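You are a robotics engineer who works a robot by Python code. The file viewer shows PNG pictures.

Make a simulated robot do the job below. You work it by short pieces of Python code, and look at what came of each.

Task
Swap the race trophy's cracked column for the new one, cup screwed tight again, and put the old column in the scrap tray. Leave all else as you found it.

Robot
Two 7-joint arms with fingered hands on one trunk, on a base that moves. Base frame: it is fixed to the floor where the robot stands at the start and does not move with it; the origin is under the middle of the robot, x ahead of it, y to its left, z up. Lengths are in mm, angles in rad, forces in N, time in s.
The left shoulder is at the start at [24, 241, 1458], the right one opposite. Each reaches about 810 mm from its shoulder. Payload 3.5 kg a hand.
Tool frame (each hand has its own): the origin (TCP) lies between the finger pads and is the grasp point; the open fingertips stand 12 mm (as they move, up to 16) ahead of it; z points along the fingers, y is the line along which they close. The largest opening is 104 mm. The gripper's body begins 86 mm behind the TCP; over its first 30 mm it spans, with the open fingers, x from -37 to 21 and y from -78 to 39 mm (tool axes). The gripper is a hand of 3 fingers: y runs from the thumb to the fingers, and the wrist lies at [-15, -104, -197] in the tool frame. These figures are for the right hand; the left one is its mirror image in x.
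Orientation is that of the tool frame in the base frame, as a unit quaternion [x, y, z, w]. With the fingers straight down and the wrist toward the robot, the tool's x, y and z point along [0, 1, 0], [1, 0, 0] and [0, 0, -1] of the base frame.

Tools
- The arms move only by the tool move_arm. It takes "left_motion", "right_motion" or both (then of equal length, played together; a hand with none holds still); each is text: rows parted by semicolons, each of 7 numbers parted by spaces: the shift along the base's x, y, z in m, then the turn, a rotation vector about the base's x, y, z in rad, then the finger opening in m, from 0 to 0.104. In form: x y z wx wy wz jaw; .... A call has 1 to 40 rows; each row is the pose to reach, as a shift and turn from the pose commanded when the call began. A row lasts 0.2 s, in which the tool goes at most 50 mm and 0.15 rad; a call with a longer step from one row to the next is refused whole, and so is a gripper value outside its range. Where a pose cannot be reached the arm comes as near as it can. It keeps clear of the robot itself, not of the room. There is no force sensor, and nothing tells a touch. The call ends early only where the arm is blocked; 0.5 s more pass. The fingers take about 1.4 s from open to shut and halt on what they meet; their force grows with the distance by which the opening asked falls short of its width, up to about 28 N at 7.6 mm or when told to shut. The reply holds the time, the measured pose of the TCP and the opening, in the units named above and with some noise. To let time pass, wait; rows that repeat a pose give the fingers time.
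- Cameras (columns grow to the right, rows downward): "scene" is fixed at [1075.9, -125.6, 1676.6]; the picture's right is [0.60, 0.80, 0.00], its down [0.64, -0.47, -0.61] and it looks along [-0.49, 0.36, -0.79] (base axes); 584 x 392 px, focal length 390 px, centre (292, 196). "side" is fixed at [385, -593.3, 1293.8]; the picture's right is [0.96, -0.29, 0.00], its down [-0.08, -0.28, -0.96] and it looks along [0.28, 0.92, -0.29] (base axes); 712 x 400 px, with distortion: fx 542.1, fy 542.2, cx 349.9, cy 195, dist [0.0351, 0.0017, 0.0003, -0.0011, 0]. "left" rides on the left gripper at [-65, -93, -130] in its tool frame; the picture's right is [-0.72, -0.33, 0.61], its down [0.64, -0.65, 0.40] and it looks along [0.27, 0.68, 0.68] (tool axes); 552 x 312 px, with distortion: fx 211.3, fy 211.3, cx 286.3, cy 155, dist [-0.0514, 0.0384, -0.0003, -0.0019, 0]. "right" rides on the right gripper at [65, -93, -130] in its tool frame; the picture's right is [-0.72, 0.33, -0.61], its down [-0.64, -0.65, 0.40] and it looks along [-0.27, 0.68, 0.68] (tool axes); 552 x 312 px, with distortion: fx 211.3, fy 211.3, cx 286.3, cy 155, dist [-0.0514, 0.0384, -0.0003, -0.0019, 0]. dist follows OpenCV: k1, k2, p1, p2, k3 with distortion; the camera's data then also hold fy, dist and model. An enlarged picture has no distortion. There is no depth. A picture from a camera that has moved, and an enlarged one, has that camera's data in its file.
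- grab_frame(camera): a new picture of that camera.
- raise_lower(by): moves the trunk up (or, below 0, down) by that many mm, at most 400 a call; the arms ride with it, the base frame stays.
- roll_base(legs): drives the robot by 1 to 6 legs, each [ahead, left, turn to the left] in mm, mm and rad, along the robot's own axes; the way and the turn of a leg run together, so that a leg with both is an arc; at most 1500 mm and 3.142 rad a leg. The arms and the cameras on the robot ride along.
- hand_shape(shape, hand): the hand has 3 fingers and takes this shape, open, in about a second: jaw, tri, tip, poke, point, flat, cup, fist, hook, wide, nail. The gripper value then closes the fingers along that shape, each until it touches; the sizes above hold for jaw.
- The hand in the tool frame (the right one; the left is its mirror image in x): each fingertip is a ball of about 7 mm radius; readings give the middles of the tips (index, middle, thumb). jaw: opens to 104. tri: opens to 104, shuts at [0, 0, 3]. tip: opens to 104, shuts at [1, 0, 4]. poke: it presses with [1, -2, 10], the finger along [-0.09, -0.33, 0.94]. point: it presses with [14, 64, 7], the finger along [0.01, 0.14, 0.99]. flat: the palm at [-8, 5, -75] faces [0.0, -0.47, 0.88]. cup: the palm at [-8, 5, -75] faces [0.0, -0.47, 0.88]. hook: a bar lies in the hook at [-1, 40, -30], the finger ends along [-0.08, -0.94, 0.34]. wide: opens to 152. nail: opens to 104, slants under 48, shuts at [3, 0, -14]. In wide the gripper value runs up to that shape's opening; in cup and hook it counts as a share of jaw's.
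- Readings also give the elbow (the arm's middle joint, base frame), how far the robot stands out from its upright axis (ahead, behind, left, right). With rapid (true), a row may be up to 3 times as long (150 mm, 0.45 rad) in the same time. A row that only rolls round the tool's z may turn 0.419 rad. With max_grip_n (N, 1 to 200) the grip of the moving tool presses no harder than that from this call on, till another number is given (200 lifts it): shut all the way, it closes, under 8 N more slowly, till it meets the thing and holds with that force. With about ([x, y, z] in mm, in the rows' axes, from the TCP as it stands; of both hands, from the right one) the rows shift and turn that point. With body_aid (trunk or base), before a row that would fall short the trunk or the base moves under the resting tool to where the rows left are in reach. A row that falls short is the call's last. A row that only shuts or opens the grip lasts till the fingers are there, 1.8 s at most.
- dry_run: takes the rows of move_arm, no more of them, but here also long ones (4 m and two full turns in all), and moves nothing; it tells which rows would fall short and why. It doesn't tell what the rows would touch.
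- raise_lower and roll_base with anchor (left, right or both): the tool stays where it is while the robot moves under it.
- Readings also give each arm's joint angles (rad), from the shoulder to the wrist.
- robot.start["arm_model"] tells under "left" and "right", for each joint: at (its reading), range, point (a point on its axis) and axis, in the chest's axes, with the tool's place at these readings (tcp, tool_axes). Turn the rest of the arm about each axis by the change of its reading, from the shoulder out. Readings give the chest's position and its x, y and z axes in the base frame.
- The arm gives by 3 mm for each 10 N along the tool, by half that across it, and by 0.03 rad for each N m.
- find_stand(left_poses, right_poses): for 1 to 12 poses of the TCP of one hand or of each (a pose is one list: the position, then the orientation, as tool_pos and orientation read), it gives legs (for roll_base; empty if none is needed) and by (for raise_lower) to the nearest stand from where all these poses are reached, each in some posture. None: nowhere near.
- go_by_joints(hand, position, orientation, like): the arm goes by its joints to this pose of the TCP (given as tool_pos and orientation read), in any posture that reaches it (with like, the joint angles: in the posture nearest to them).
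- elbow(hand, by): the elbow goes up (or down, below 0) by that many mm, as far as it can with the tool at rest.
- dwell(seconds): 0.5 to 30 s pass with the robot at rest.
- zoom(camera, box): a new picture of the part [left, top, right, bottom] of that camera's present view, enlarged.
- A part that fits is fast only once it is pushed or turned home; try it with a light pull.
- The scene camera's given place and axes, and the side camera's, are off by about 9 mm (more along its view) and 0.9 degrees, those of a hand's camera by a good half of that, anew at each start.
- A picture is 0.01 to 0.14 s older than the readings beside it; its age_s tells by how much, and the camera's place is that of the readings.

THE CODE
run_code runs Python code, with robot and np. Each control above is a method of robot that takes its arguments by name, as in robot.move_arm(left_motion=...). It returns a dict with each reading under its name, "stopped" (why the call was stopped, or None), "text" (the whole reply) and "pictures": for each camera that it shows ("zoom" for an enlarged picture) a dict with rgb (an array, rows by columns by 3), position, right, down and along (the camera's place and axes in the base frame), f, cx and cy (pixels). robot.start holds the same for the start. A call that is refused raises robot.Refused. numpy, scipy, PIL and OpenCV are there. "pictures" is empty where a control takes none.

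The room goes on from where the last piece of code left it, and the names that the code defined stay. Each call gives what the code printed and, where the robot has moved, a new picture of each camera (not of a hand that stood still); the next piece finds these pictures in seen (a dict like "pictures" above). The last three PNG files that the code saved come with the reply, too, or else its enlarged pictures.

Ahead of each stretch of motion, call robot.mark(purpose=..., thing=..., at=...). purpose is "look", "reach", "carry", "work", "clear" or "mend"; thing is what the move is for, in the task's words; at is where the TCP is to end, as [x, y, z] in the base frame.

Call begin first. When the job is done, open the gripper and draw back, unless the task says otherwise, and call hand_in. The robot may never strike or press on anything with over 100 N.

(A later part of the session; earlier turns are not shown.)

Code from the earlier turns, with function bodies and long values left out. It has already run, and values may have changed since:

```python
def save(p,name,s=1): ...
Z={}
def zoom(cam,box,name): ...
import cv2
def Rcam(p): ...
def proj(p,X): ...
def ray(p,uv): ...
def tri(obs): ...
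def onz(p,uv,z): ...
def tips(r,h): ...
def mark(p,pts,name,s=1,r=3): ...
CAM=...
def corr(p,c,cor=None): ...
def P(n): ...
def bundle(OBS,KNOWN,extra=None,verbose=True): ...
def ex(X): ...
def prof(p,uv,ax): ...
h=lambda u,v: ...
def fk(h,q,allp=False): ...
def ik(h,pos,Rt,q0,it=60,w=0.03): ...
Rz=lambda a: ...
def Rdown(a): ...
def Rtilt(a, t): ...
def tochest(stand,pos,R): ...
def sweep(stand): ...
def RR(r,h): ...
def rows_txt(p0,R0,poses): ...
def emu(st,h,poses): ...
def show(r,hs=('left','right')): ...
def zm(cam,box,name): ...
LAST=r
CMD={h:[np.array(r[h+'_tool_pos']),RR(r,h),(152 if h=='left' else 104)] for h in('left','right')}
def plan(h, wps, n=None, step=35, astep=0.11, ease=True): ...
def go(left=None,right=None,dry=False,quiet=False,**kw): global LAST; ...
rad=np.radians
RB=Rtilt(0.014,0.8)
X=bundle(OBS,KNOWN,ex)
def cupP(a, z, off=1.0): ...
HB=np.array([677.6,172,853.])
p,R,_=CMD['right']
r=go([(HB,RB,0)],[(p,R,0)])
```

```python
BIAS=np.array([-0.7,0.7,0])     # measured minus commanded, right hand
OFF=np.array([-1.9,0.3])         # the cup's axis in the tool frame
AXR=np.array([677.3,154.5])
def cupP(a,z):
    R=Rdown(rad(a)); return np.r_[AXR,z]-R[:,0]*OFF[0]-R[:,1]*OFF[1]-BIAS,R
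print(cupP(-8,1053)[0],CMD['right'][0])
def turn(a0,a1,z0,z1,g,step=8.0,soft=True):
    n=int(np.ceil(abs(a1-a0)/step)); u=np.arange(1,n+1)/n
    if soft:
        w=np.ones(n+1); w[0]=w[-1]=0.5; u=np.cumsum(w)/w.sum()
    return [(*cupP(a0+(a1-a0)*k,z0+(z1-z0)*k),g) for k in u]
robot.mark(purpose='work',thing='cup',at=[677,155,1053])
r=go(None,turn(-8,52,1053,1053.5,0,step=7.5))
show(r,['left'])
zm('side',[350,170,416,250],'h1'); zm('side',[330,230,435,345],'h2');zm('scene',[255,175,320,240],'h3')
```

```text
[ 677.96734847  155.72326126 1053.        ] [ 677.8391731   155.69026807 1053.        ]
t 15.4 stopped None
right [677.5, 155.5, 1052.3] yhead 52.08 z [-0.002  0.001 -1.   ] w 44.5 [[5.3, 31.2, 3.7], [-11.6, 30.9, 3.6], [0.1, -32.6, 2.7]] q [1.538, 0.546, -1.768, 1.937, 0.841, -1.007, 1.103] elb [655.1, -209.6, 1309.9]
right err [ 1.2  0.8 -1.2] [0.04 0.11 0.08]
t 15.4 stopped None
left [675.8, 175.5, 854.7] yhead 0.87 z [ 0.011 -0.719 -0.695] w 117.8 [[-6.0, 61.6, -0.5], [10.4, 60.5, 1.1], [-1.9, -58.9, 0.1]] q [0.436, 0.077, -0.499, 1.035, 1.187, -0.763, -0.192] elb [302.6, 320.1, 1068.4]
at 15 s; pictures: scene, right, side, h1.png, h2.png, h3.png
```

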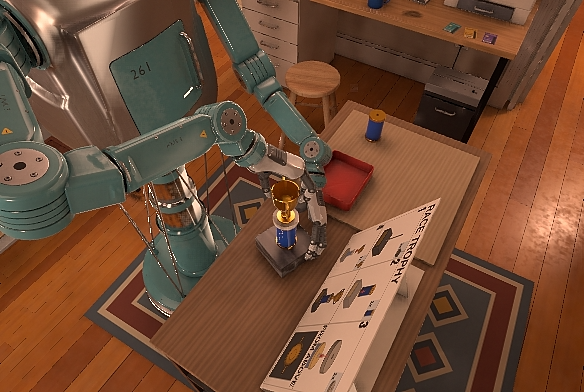

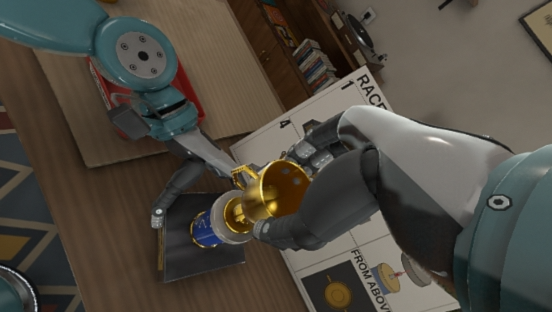

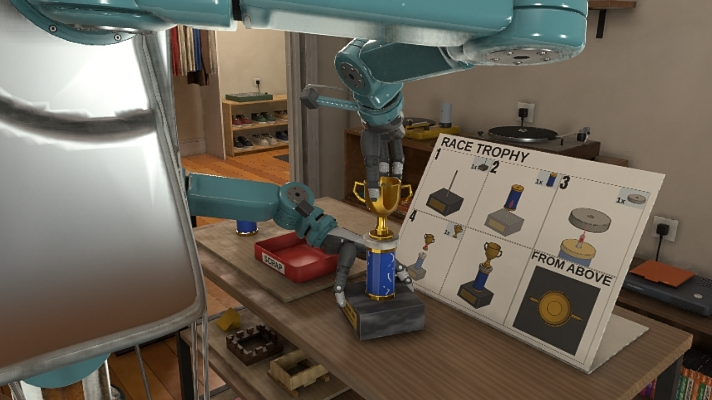

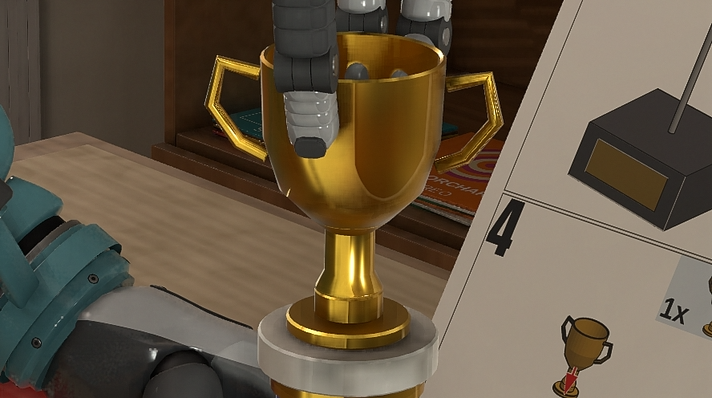

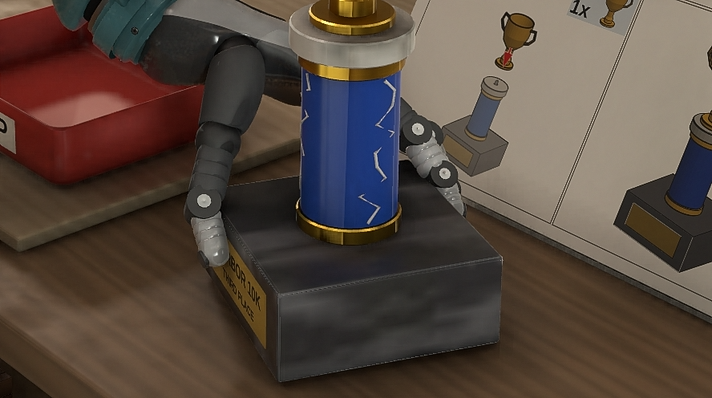

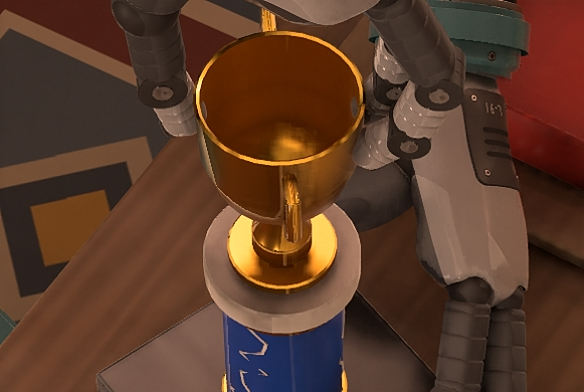

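```python
def shift(a,b,box,m=25):
    A=cv2.cvtColor(np.asarray(Z[a]['rgb']).astype(np.uint8),cv2.COLOR_RGB2GRAY).astype(np.float32); B=cv2.cvtColor(np.asarray(Z[b]['rgb']).astype(np.uint8),cv2.COLOR_RGB2GRAY).astype(np.float32)
    l,t,r_,b_=box; l0,t0=max(0,l-m),max(0,t-m)
    c=cv2.matchTemplate(B[t0:b_+m,l0:r_+m],A[t:b_,l:r_],cv2.TM_CCOEFF_NORMED)
    y,x=np.unravel_index(c.argmax(),c.shape)
    sub=lambda f,i:(0 if i in(0,len(f)-1) else 0.5*(f[i-1]-f[i+1])/(f[i-1]-2*f[i]+f[i+1]))
    return round(float(x+sub(c[y],x)+l0-l),2),round(float(y+sub(c[:,x],y)+t0-t),2),round(float(c.max()),2)
print('rise px',shift('a1','h1',(300,200,400,305)))
r=go(None,turn(52,172,1053.5,1054.2,0,step=8))
show(r,['left'])
zm('side',[350,170,416,250],'h1'); zm('scene',[255,175,320,240],'h3')
print('rise px',shift('a1','h1',(300,200,400,305)))
```

```text
rise px (0.04, -0.41, 0.98)
t 18.9 stopped None
right [676.9, 152.7, 1053.5] yhead 171.81 z [-0.001  0.007 -1.   ] w 43.3 [[5.3, 31.2, 3.7], [-10.7, 30.8, 4.0], [0.9, -33.3, 3.3]] q [1.461, 0.127, -1.592, 0.859, 2.096, -1.648, -1.906] elb [635.2, -84.2, 1288.8]
right err [-1.1  0.8 -0.7] [ 0.41  0.05 -0.19]
t 18.9 stopped None
left [677.3, 175.2, 854.2] yhead 0.94 z [ 0.013 -0.719 -0.695] w 117.2 [[-6.1, 60.6, -0.9], [11.2, 59.8, 1.7], [-1.6, -60.3, -0.6]] q [0.438, 0.075, -0.501, 1.031, 1.187, -0.759, -0.194] elb [306.6, 320.3, 1067.9]
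rise px (0.18, -1.25, 0.98)
at 19 s; pictures: scene, right, side, h1.png, h3.png
```

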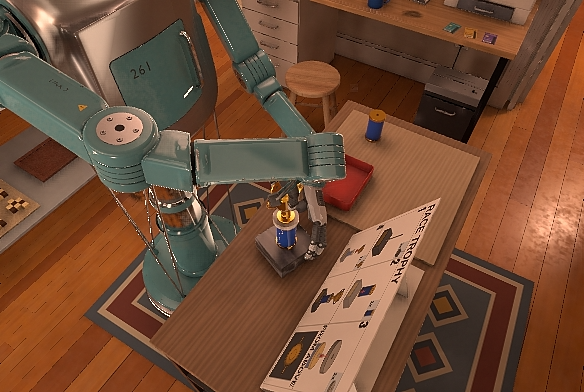

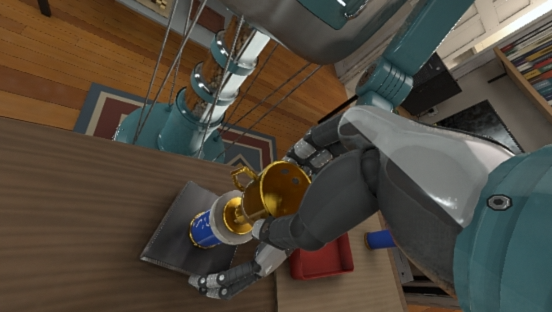

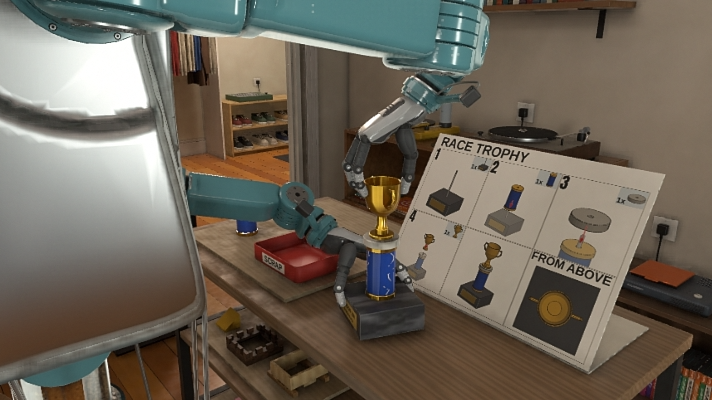

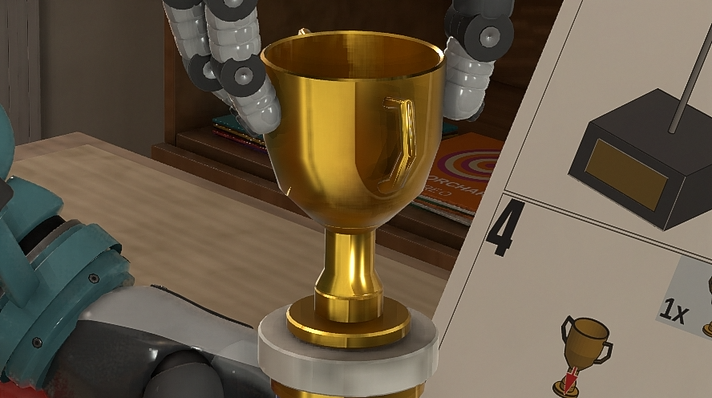

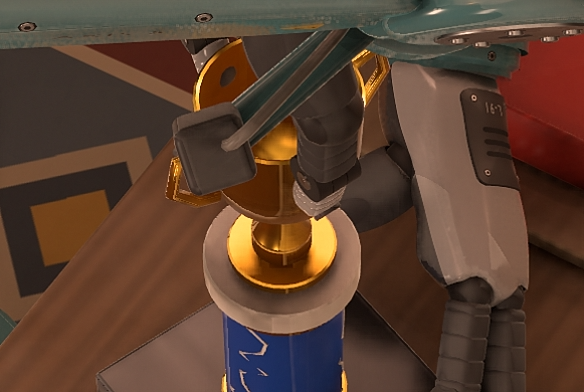

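```python
def swing(a0,a1,z0,z1,g=80,zup=1080):
    s=np.sign(a1-a0); c=np.r_[AXR,zup]-BIAS
    rows=[(CMD['right'][0],CMD['right'][1],g)]
    rows+=[(cupP(a0+s*5,(z0+zup)/2)[0],Rdown(rad(a0+s*5)),g),(c,Rdown(rad(a0+s*13)),g)]
    w=np.array([.75,1,1,1,1,1,1,.75]); 
    rows+=[(c,Rdown(rad(a)),g) for a in (a0+s*13)+((a1-s*13)-(a0+s*13))*np.cumsum(w)/w.sum()]
    rows+=[(cupP(a1-s*5,(z1+zup)/2)[0],Rdown(rad(a1-s*5)),g),(*cupP(a1,z1),g)]
    return rows
BIAS=np.array([-0.2,0.8,0])
robot.mark(purpose='work',thing='cup',at=[677,155,1054])
r=go(None,swing(172,-8,1054,1053.5))
print(tips(r,'right'))
zm('side',[350,170,416,250],'h1'); print('rise px',shift('a1','h1',(300,200,400,305)))
```

```text
t 23.3 stopped None
right [677.8, 157.4, 1051.6] yhead -7.70 z [-0.001  0.004 -1.   ] w 80.6 [[5.6, 47.2, 4.6], [-10.9, 47.0, 4.1], [-0.2, -48.0, 2.9]] q [1.545, 0.209, -1.784, 1.766, 0.901, -1.693, 2.112] elb [646.8, -110.0, 1311.7]
right err [ 0.3  1.8 -1.9] [0.25 0.06 0.3 ]
[[ 725.31946903  156.64239613 1046.94316635]
 [ 722.90999662  140.31610535 1047.37522205]
 [ 630.20318187  163.64851587 1048.78061117]]
rise px (0.17, -1.25, 0.98)
at 23 s; pictures: scene, right, side, h1.png
```

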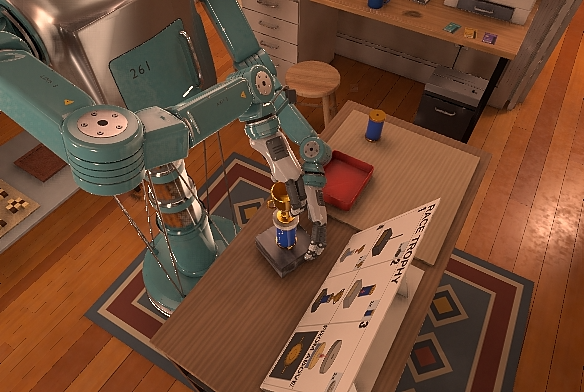

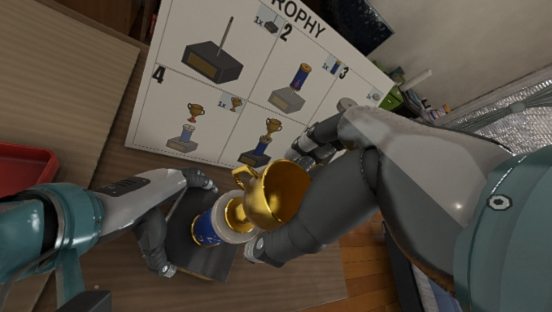

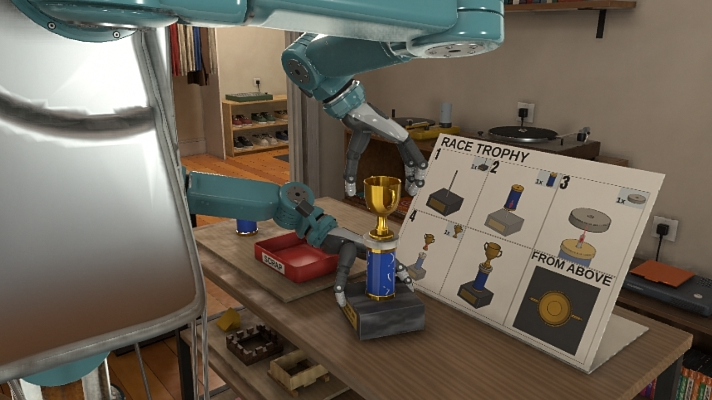

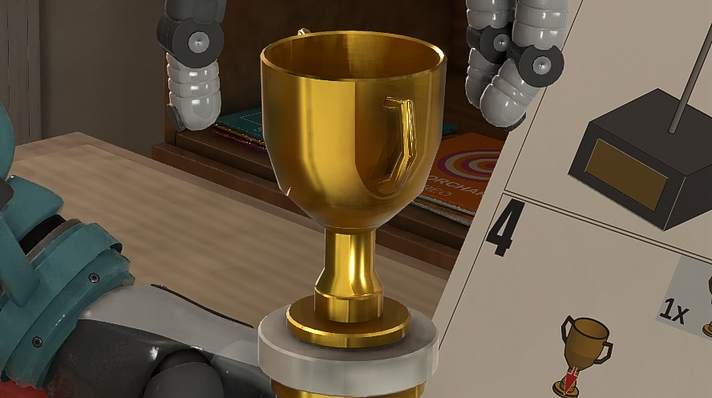

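```python
def stroke(a0,a1,z0,z1):
    r=go(None,[(*cupP(a0,z0),0)]+turn(a0,a1,z0,z1,0,step=8))
    zm('side',[350,170,416,250],'h1'); print('rise px',shift('a1','h1',(300,200,400,305),m=40),'disc',shift('a1','h1',(255,340,445,397)))
    return r
r=stroke(-8,172,1053.5,1056.5)
```

```text
t 29.8 stopped None
right [677.9, 152.6, 1053.7] yhead 171.97 z [-0.004  0.005 -1.   ] w 42.6 [[4.9, 30.6, 3.8], [-12.3, 31.2, 4.2], [0.2, -31.8, 3.3]] q [1.494, 0.124, -1.669, 0.855, 2.168, -1.62, -1.925] elb [635.2, -84.1, 1298.5]
right err [ 0.4  0.8 -2.8] [ 0.26  0.23 -0.03]
rise px (0.02, -2.55, 0.98) disc (-0.09, 0.26, 0.93)
at 30 s; pictures: scene, right, side, h1.png
```

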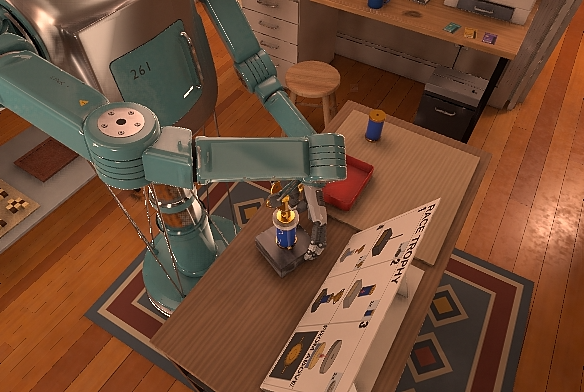

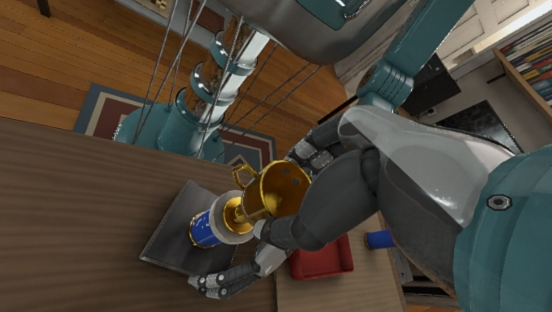

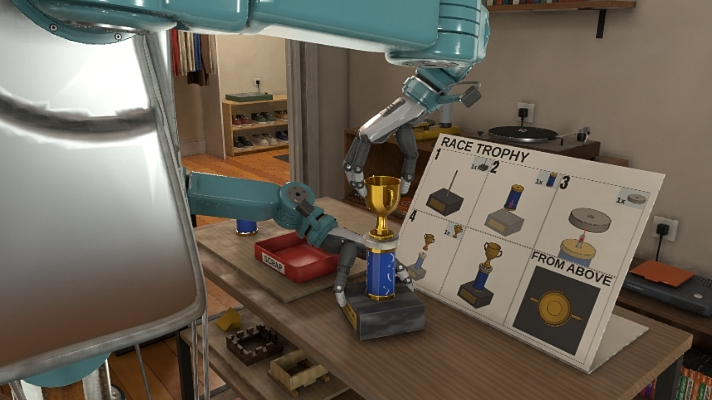

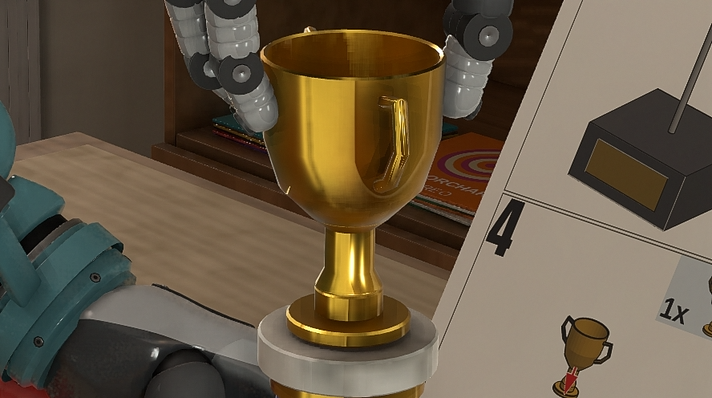

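```python
r=go(None,swing(172,-9,1056.5,1054.5),quiet=True)
r=stroke(-9,173,1054.5,1057.5)
```

```text
t 40.9 stopped None
right [680.1, 153.8, 1054.9] yhead 172.78 z [-0.004  0.005 -1.   ] w 43.1 [[6.0, 31.9, 3.9], [-11.1, 30.7, 4.6], [0.6, -32.5, 2.6]] q [1.503, 0.108, -1.689, 0.834, 2.183, -1.628, -1.946] elb [635.2, -79.5, 1301.0]
right err [ 2.5  2.  -2.6] [ 0.26  0.23 -0.22]
rise px (0.09, -3.76, 0.98) disc (-0.07, 1.0, 0.91)
at 41 s; pictures: scene, side, h1.png
```

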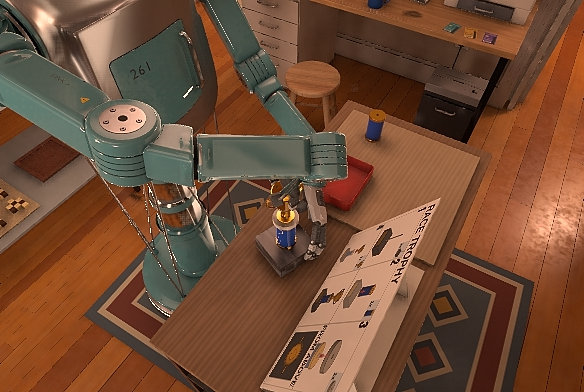

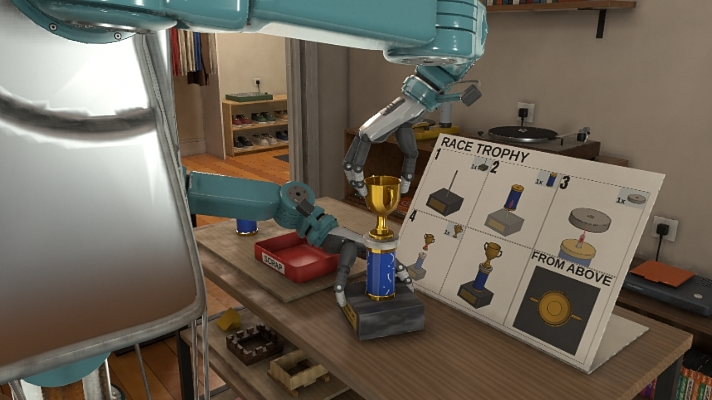

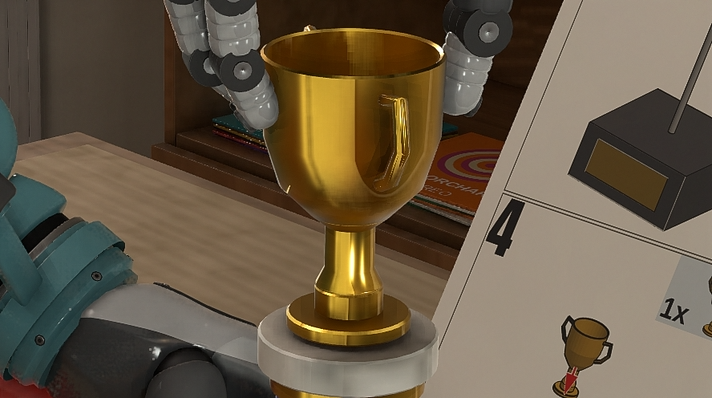

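```python
r=go(None,swing(173,-9,1057.5,1055),quiet=True)
r=stroke(-9,173,1055,1058.5)
```

```text
t 52.1 stopped None
right [678.0, 153.6, 1056.5] yhead 172.78 z [-0.001  0.007 -1.   ] w 42.9 [[6.0, 31.9, 4.0], [-11.5, 31.3, 4.4], [-0.2, -32.1, 3.5]] q [1.517, 0.113, -1.709, 0.848, 2.204, -1.618, -1.946] elb [635.5, -79.2, 1300.9]
right err [ 0.4  1.8 -2. ] [ 0.41  0.06 -0.22]
rise px (0.02, -5.05, 0.98) disc (-0.13, 1.0, 0.91)
at 52 s; pictures: scene, side, h1.png
```

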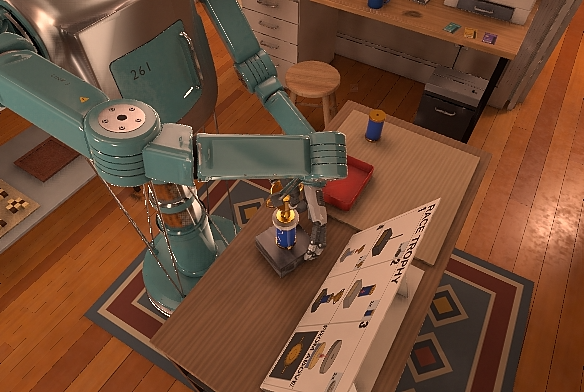

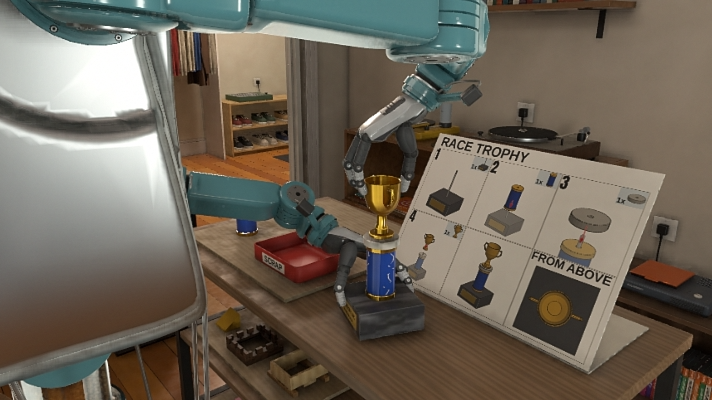

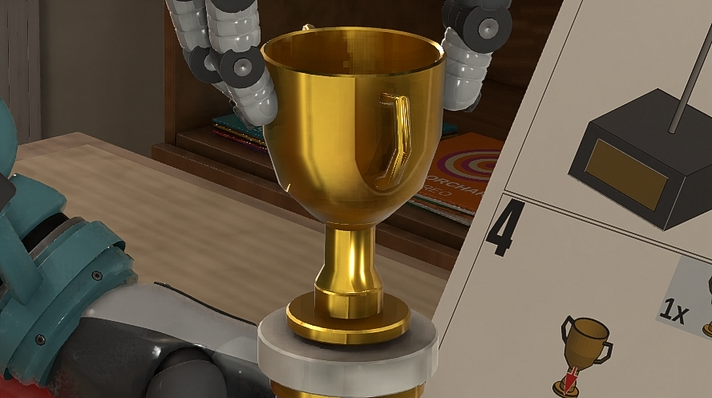

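```python
r=go(None,swing(173,-9,1058.5,1055.5),quiet=True)
r=stroke(-9,173,1055.5,1059)
```

```text
t 63.1 stopped None
right [677.8, 154.1, 1055.1] yhead 172.62 z [ 0.003  0.008 -1.   ] w 43.0 [[7.6, 31.3, 3.6], [-11.0, 30.4, 4.5], [1.3, -31.9, 2.4]] q [1.513, 0.119, -1.696, 0.855, 2.19, -1.618, -1.939] elb [636.9, -79.5, 1296.5]
right err [ 0.2  2.3 -3.9] [ 0.48 -0.19 -0.38]
rise px (-0.67, -6.27, 0.96) disc (-0.72, 1.0, 0.9)
at 63 s; pictures: scene, side, h1.png
```

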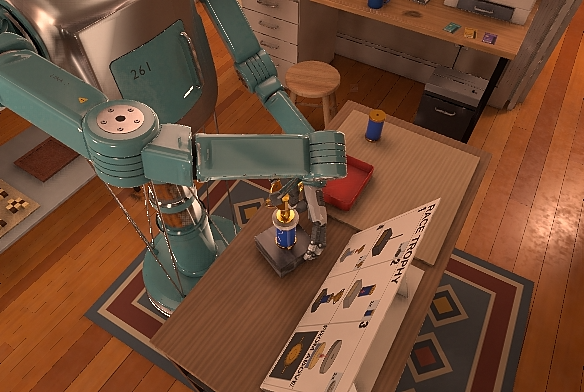

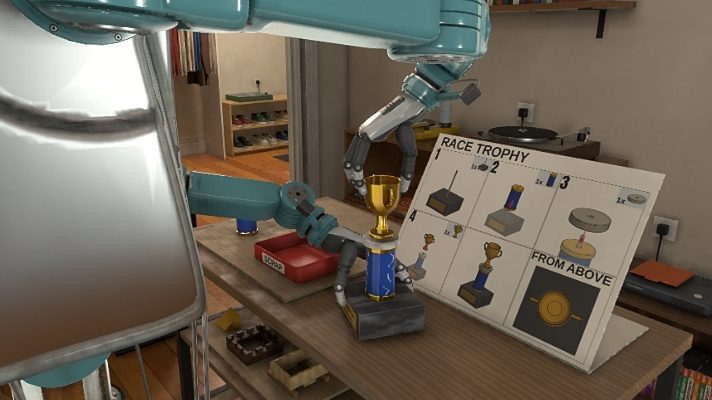

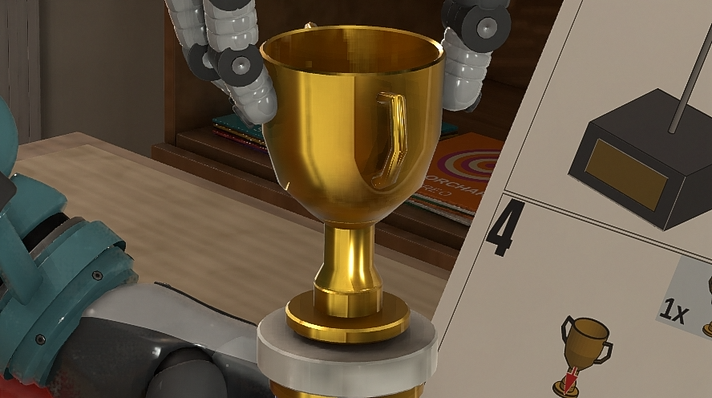

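```python
r=go(None,swing(173,-10,1059,1056),quiet=True)
r=stroke(-10,173,1056,1059)
```

```text
t 74.1 stopped None
right [679.5, 151.6, 1056.7] yhead 172.78 z [-0.001  0.007 -1.   ] w 43.4 [[5.9, 31.8, 4.1], [-10.3, 31.4, 4.3], [-1.4, -31.9, 2.9]] q [1.518, 0.117, -1.721, 0.85, 2.213, -1.613, -1.948] elb [636.4, -78.7, 1306.3]
right err [ 1.9 -0.2 -2.3] [ 0.41  0.06 -0.22]
rise px (-0.62, -7.83, 0.96) disc (-0.77, 1.0, 0.89)
at 74 s; pictures: scene, side, h1.png
```

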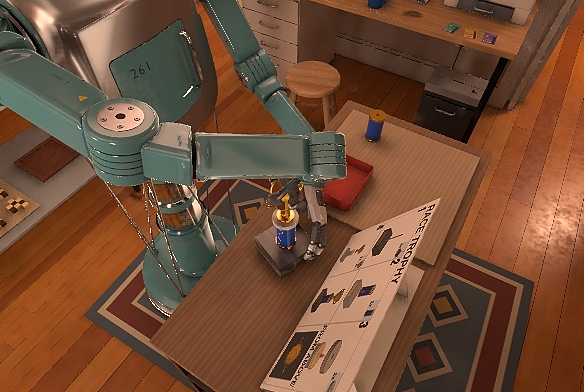

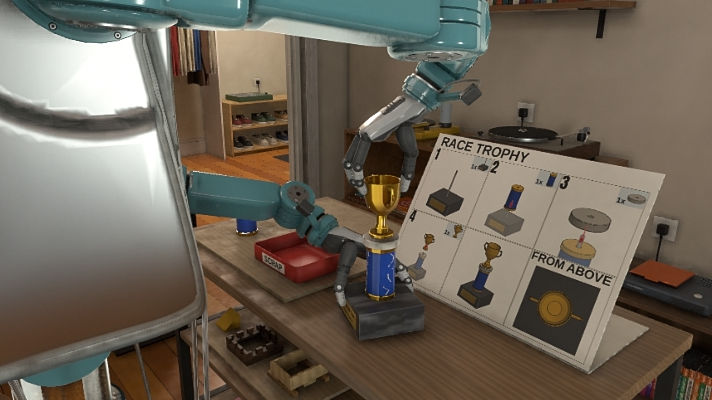

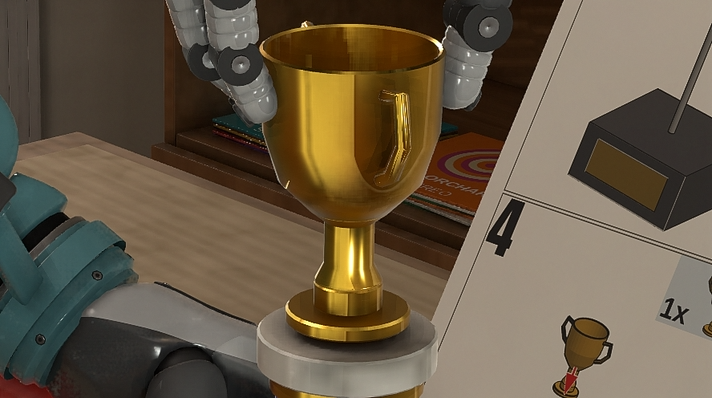

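```python
r=go(None,swing(173,-10,1059,1056.5),quiet=True)
r=stroke(-10,173,1056.5,1060)
```

```text
t 85.6 stopped None
right [677.5, 152.0, 1057.8] yhead 172.78 z [-0.003  0.003 -1.   ] w 42.3 [[5.5, 30.3, 3.9], [-10.6, 31.0, 3.9], [0.7, -31.7, 2.9]] q [1.517, 0.119, -1.703, 0.855, 2.201, -1.623, -1.939] elb [632.4, -81.5, 1300.4]
right err [-0.1  0.2 -2.2] [ 0.17  0.15 -0.22]
rise px (-0.56, -9.3, 0.95) disc (-0.77, 1.0, 0.89)
at 86 s; pictures: scene, side, h1.png
```

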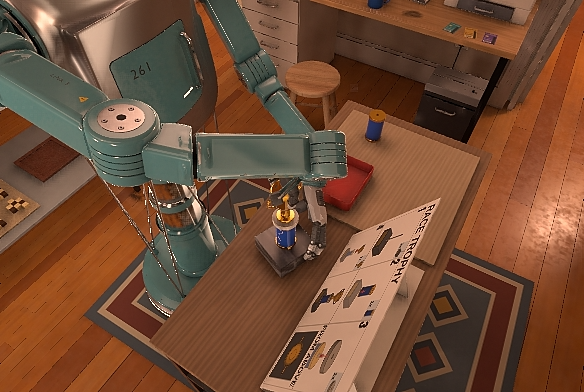

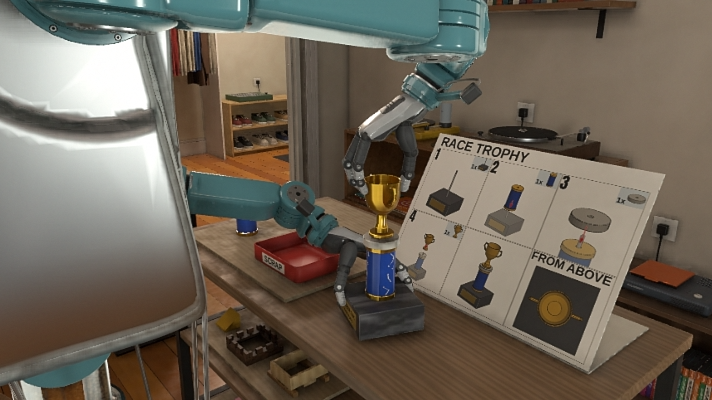

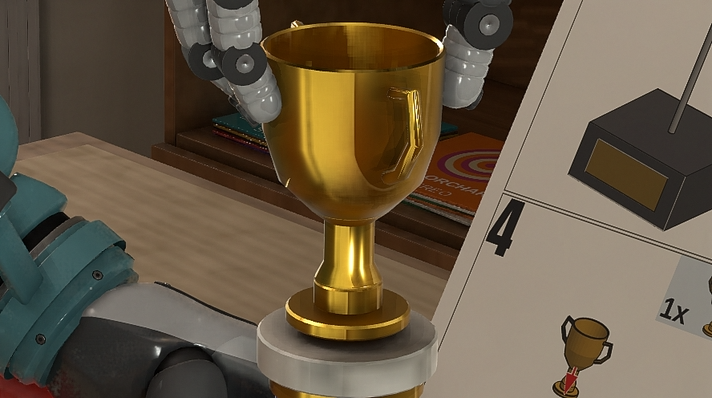

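```python
NS=7; rise=9.3
for k in range(2):
    z0=1053.5+0.45*NS
    r=go(None,swing(173,-8,CMD['right'][0][2],z0),quiet=True)
    if r['stopped']: break
    r=stroke(-8,173,z0,z0+3.5); NS+=1
    s=shift('a1','h1',(300,200,400,305),m=40); d=-s[1]-rise; rise=-s[1]
    print('stroke',NS,'step',d)
    if r['stopped'] or d>2.3 or d<0.6 or abs(s[0])>2.5: break
```

```text
t 96.8 stopped None
right [676.9, 151.6, 1061.7] yhead 173.19 z [-0.003  0.003 -1.   ] w 42.6 [[7.2, 30.0, 4.4], [-11.3, 31.5, 4.4], [-1.2, -32.9, 3.6]] q [1.503, 0.113, -1.676, 0.843, 2.173, -1.641, -1.943] elb [633.1, -75.7, 1303.6]
right err [-0.7 -0.2  1.5] [0.17 0.15 0.19]
rise px (-1.2, -20.96, 0.93) disc (-0.71, 1.0, 0.87)
stroke 8 step 11.66
at 97 s; pictures: scene, right, side, h1.png
```

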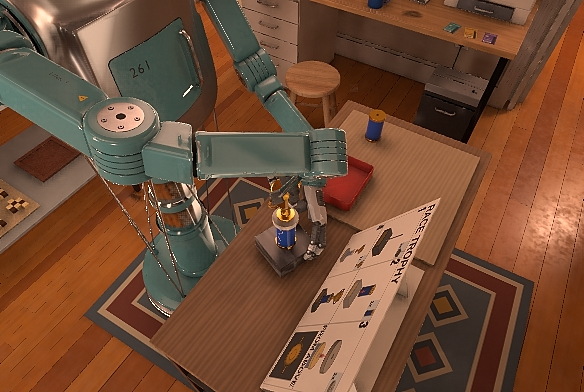

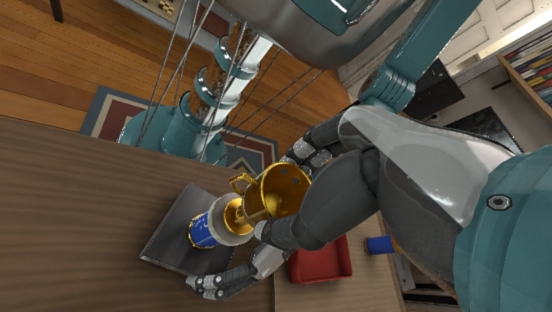

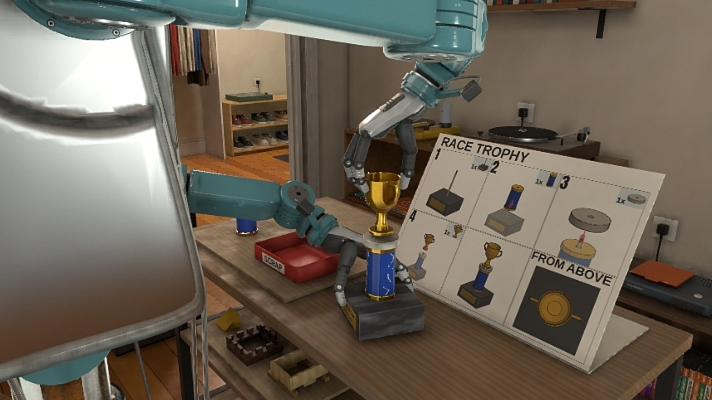

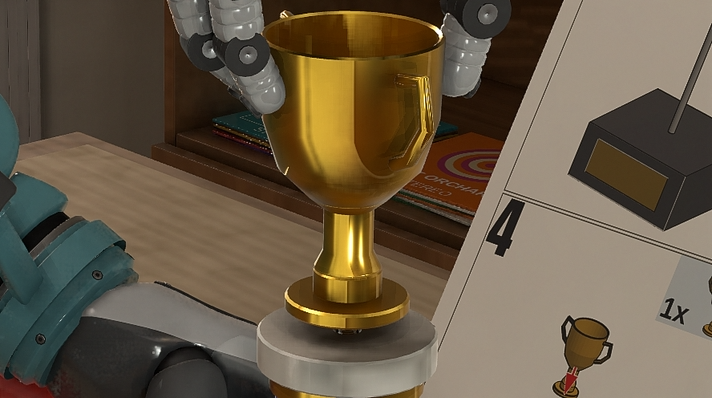

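```python
Z['cupfree']=Z['h1']; CAM['cupfree']='side'
zm('scene',[255,175,320,240],'cupfree_sc'); zm('right',[190,140,340,270],'cupfree_r')
CUPFREE=(CMD['right'][0].copy(),CMD['right'][1].copy()); print(CUPFREE[0])
pc,Rc=CUPFREE
PARK=np.array([690,-75,1095.])
lift=[(pc+[0,0,dz],Rc,0) for dz in(3,8,15,24)]
save_cmd={h:list(v) for h,v in CMD.items()}
CMD['right']=list(lift[-1])
Rr=lift+plan('right',[(pc+[2,-30,36],Rc,0),(PARK,Rc,0)],n=9)
CMD['right']=save_cmd['right']
OFFL=np.array([2.2,0.2])
def lP(xy,z,a=0.0):
    R=Rdown(a); return np.r_[xy,z]-R[:,0]*OFFL[0]-R[:,1]*OFFL[1],R
AX=np.array([677.4,154.6])
CMD['left'][2]=136
L=[(HB,RB,0)]*4+[(HB,RB,136)]*3+plan('left',[([677.6,200,881],RB,136),([677.6,205,962],Rtilt(0.01,0.45),112),([677.4,162,1000],Rtilt(0,0.06),90),(*lP(AX,985),84)],n=13)
CMD['left'][2]=0
go(L,Rr,dry=True)
```

```text
[ 677.56621209  151.77760151 1060.15      ]
20 rows: every row is in reach
left fingertips at the last pose, as now bent (base frame): [[736.0, 148.0, 984.0], [735.0, 165.0, 981.0], [616.0, 152.0, 986.0]]
right fingertips at the last pose, as now bent (base frame): [[659.0, -78.0, 1090.0], [660.0, -60.0, 1090.0], [721.0, -78.0, 1091.0]]
at 97 s; pictures: scene, side, cupfree_sc.png, cupfree_r.png
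```

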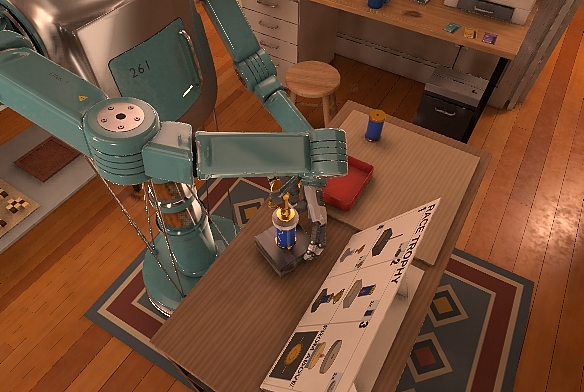

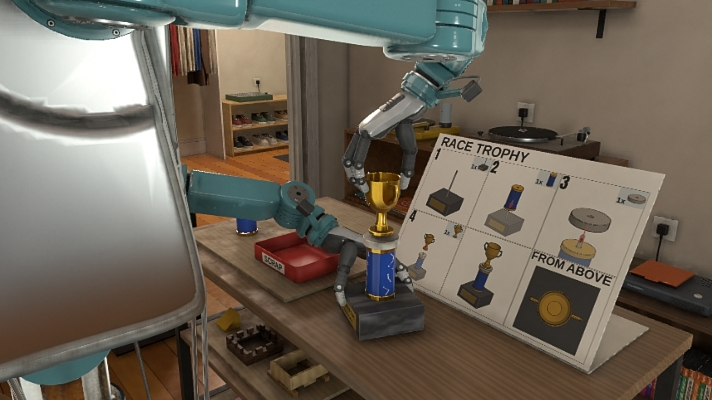

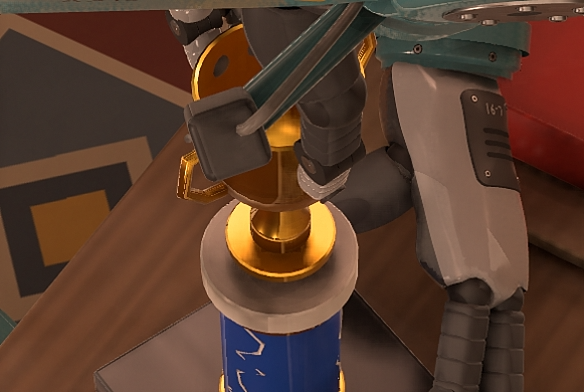

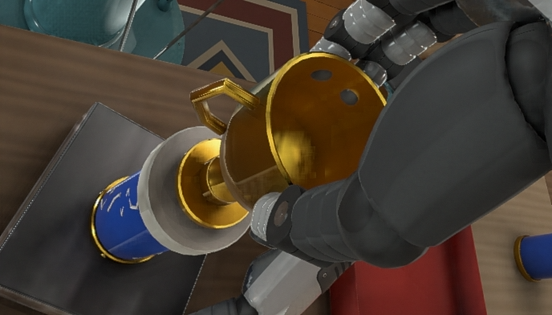

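```python
robot.mark(purpose='carry',thing='cup',at=PARK.tolist())
r=go(None,Rr)
zm('side',[360,220,402,260],'rod_s'); zm('scene',[265,195,305,240],'rod_c'); zm('side',[330,230,435,345],'h2')
print(shift('a2','h2',(270,250,510,390)))
```

```text
t 99.9 stopped None
right [690.6, -73.9, 1094.7] yhead 173.19 z [ 0.     0.003 -1.   ] w 43.3 [[7.2, 30.0, 4.4], [-11.3, 31.5, 4.4], [2.3, -32.7, 2.9]] q [1.616, 0.852, -1.721, 1.532, 2.171, -1.682, -1.981] elb [634.4, -296.1, 1334.6]
right err [ 0.6  1.1 -0.3] [ 0.16 -0.01  0.19]
(-3.06, 1.73, 0.91)
at 100 s; pictures: scene, right, side, rod_s.png, rod_c.png, h2.png
```

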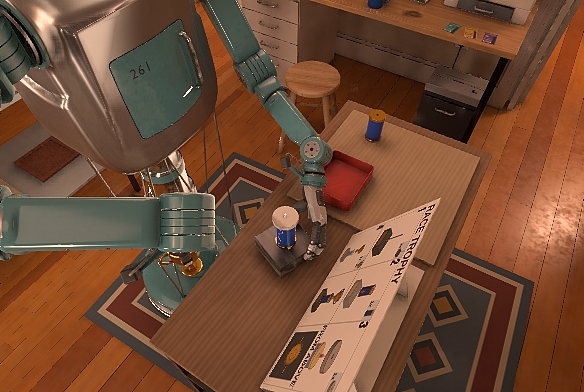

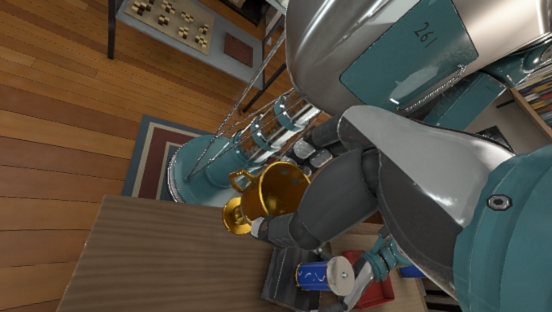

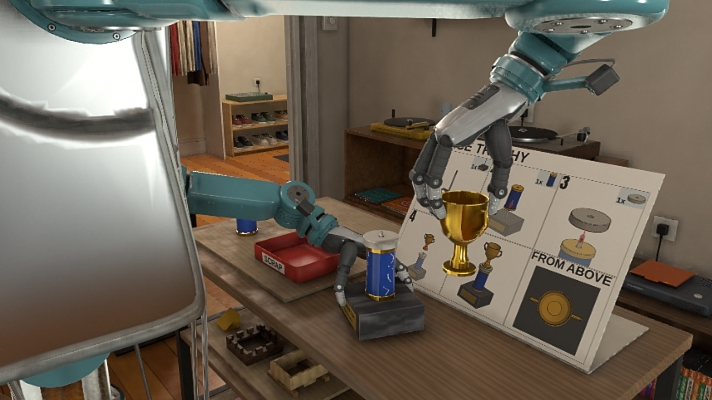

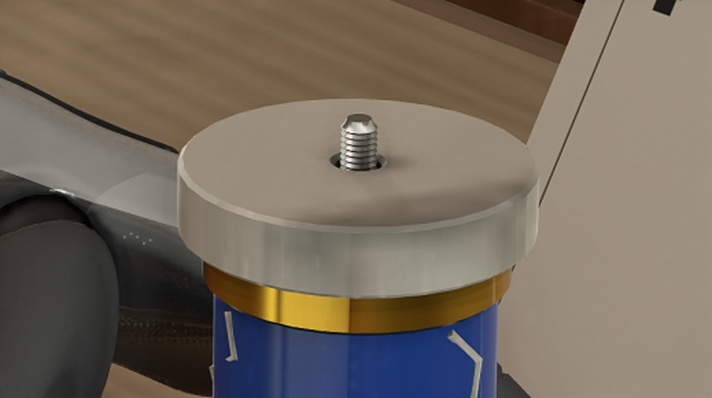

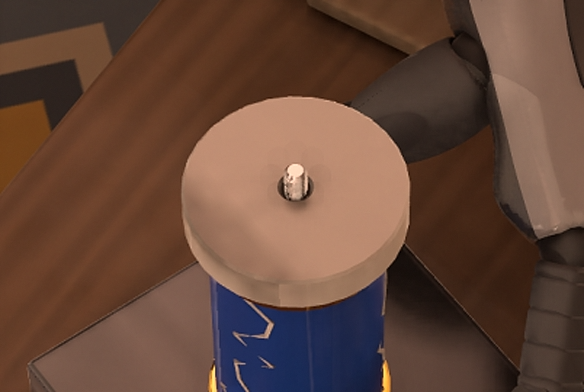

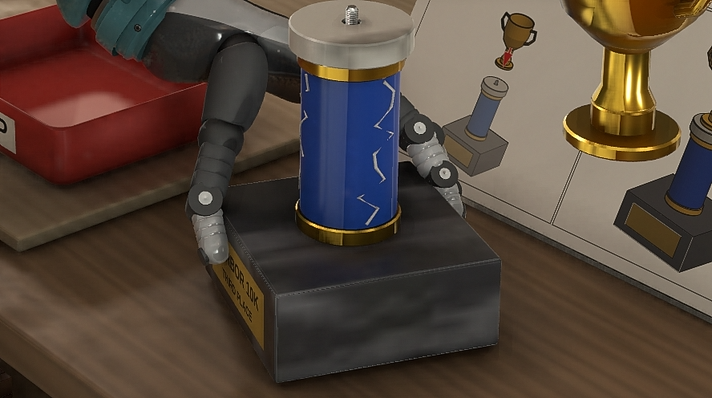

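```python
ROD,e=tri([(P('rod_s'),(359,118)),(P('rod_c'),(295,170))]); print('rod',ROD,e)
DC,e=tri([(P('rod_s'),(359,161)),(P('rod_c'),(296,187))]); print('disc',DC,e)
AX=ROD[:2].copy()
robot.mark(purpose='reach',thing='disc',at=[AX[0],AX[1]-2,975])
CMD['left'][2]=136
L=[(HB,RB,136)]+plan('left',[([677.6,200,881],RB,136),([677.6,205,962],Rtilt(0.01,0.45),112),([677.4,162,1000],Rtilt(0,0.06),92),(*lP(AX,978),84)],n=13)
r=go(L,None)
print(tips(r,'left'))
zm('side',[340,195,425,275],'i1'); zm('scene',[255,175,325,245],'i2'); zm('left',[200,120,380,290],'i3')
print(proj(P('i1'),tips(r,'left')),proj(P('i1'),[ROD]),proj(P('i3'),[ROD,DC]))
```

```text
rod [676.9082253  153.33746853 981.50841932] [0.0, 0.0]
disc [677.08560292 153.43168045 974.12622375] [0.0, 0.0]
t 104.1 stopped None
left [676.8, 153.2, 978.0] yhead 0.08 z [-0.003 -0.006 -1.   ] w 87.3 [[-6.1, 41.4, 6.7], [11.5, 46.5, 4.8], [0.5, -41.2, 5.1]] q [0.674, 0.07, -0.969, 1.648, 0.185, -1.415, 0.661] elb [359.0, 329.8, 1103.1]
left err [0.1 2.1 0. ] [-0.32  0.16  0.08]
[[718.18955083 147.1203952  971.21741295]
 [723.26987203 164.73800972 973.0034687 ]
 [635.58509863 153.61324433 973.01390588]]
[[476.24719943 206.00158035]
 [469.29546138 180.61819894]
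 [226.78335717 221.7995946 ]] [[350.19196588 183.05456631]] [[260.72361941 138.93003559]
 [270.52593832 143.24715375]]
at 104 s; pictures: scene, left, side, i1.png, i2.png, i3.png
```

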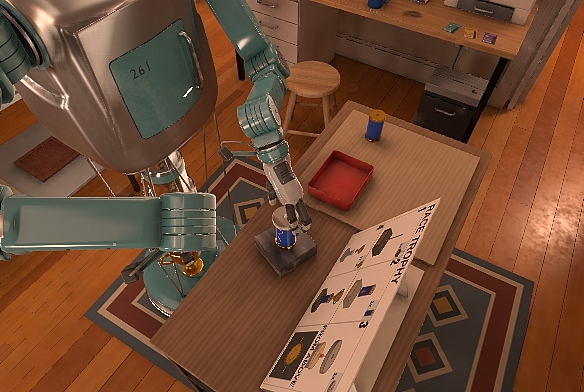

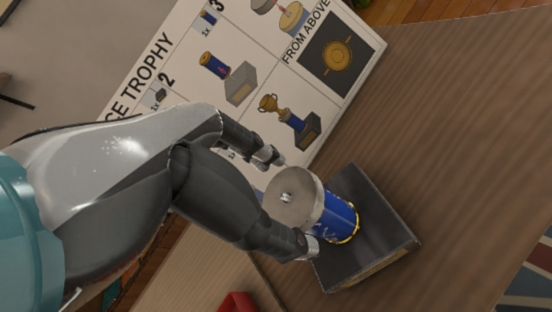

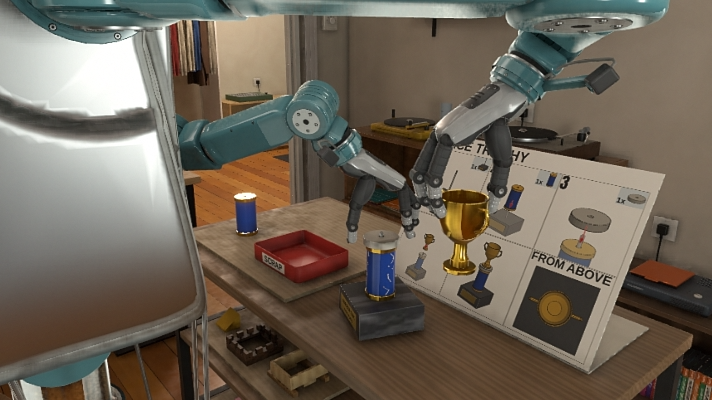

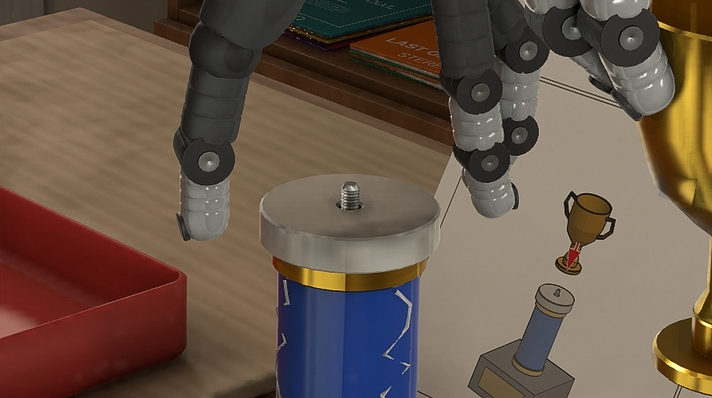

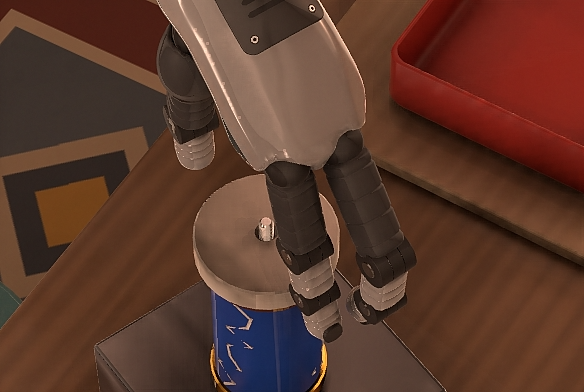

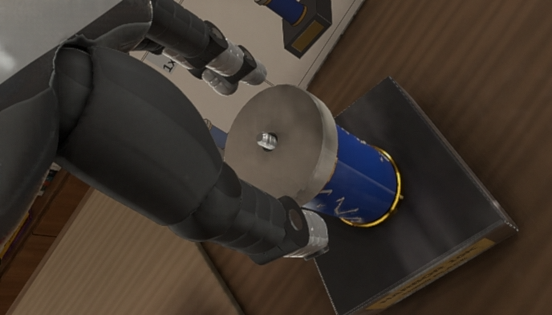

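```python
_plan=plan
def plan(h,wps,**k):
    rows=_plan(h,wps,**k); g=CMD[h][2]; gend=rows[-1][2]; out=[]
    for p,R,x in rows:
        if abs(x-gend)<4: x=gend
        if abs(x-g)>=4 or x==gend: g=x
        out.append((p,R,g))
    return out
BL=np.array([-0.2,1.2,0])
def lP(xy,z,a=0.0):
    R=Rdown(a); return np.r_[xy,z]-R[:,0]*OFFL[0]-R[:,1]*OFFL[1]-BL,R
pd,Rd=lP(AX,975)
r=go([(pd,Rd,72),(pd,Rd,0)],None,max_grip_n=12)
print(tips(r,'left'))
zm('side',[360,220,402,260],'j1'); zm('scene',[265,195,305,240],'j2'); zm('left',[240,150,340,250],'j3')
print(proj(P('j1'),tips(r,'left')))
```

```text
t 106.2 stopped None
left [676.2, 152.1, 975.4] yhead -0.00 z [-0.004 -0.007 -1.   ] w 58.8 [[-6.1, 37.3, 4.3], [11.1, 32.6, 4.2], [0.1, -38.0, 2.3]] q [0.67, 0.068, -0.97, 1.641, 0.18, -1.407, 0.663] elb [358.5, 330.6, 1101.5]
left err [-0.7  2.2  0.4] [-0.41  0.24  0.  ]
[[713.48150993 145.96918322 970.98501383]
 [708.78171849 163.16953082 970.98331484]
 [638.19058122 152.18430203 973.26061297]]
[[586.78898812 170.49855249]
 [518.66695373 136.8988061 ]
 [130.61560428 195.01904944]]
at 107 s; pictures: scene, left, side, j1.png, j2.png, j3.png
```

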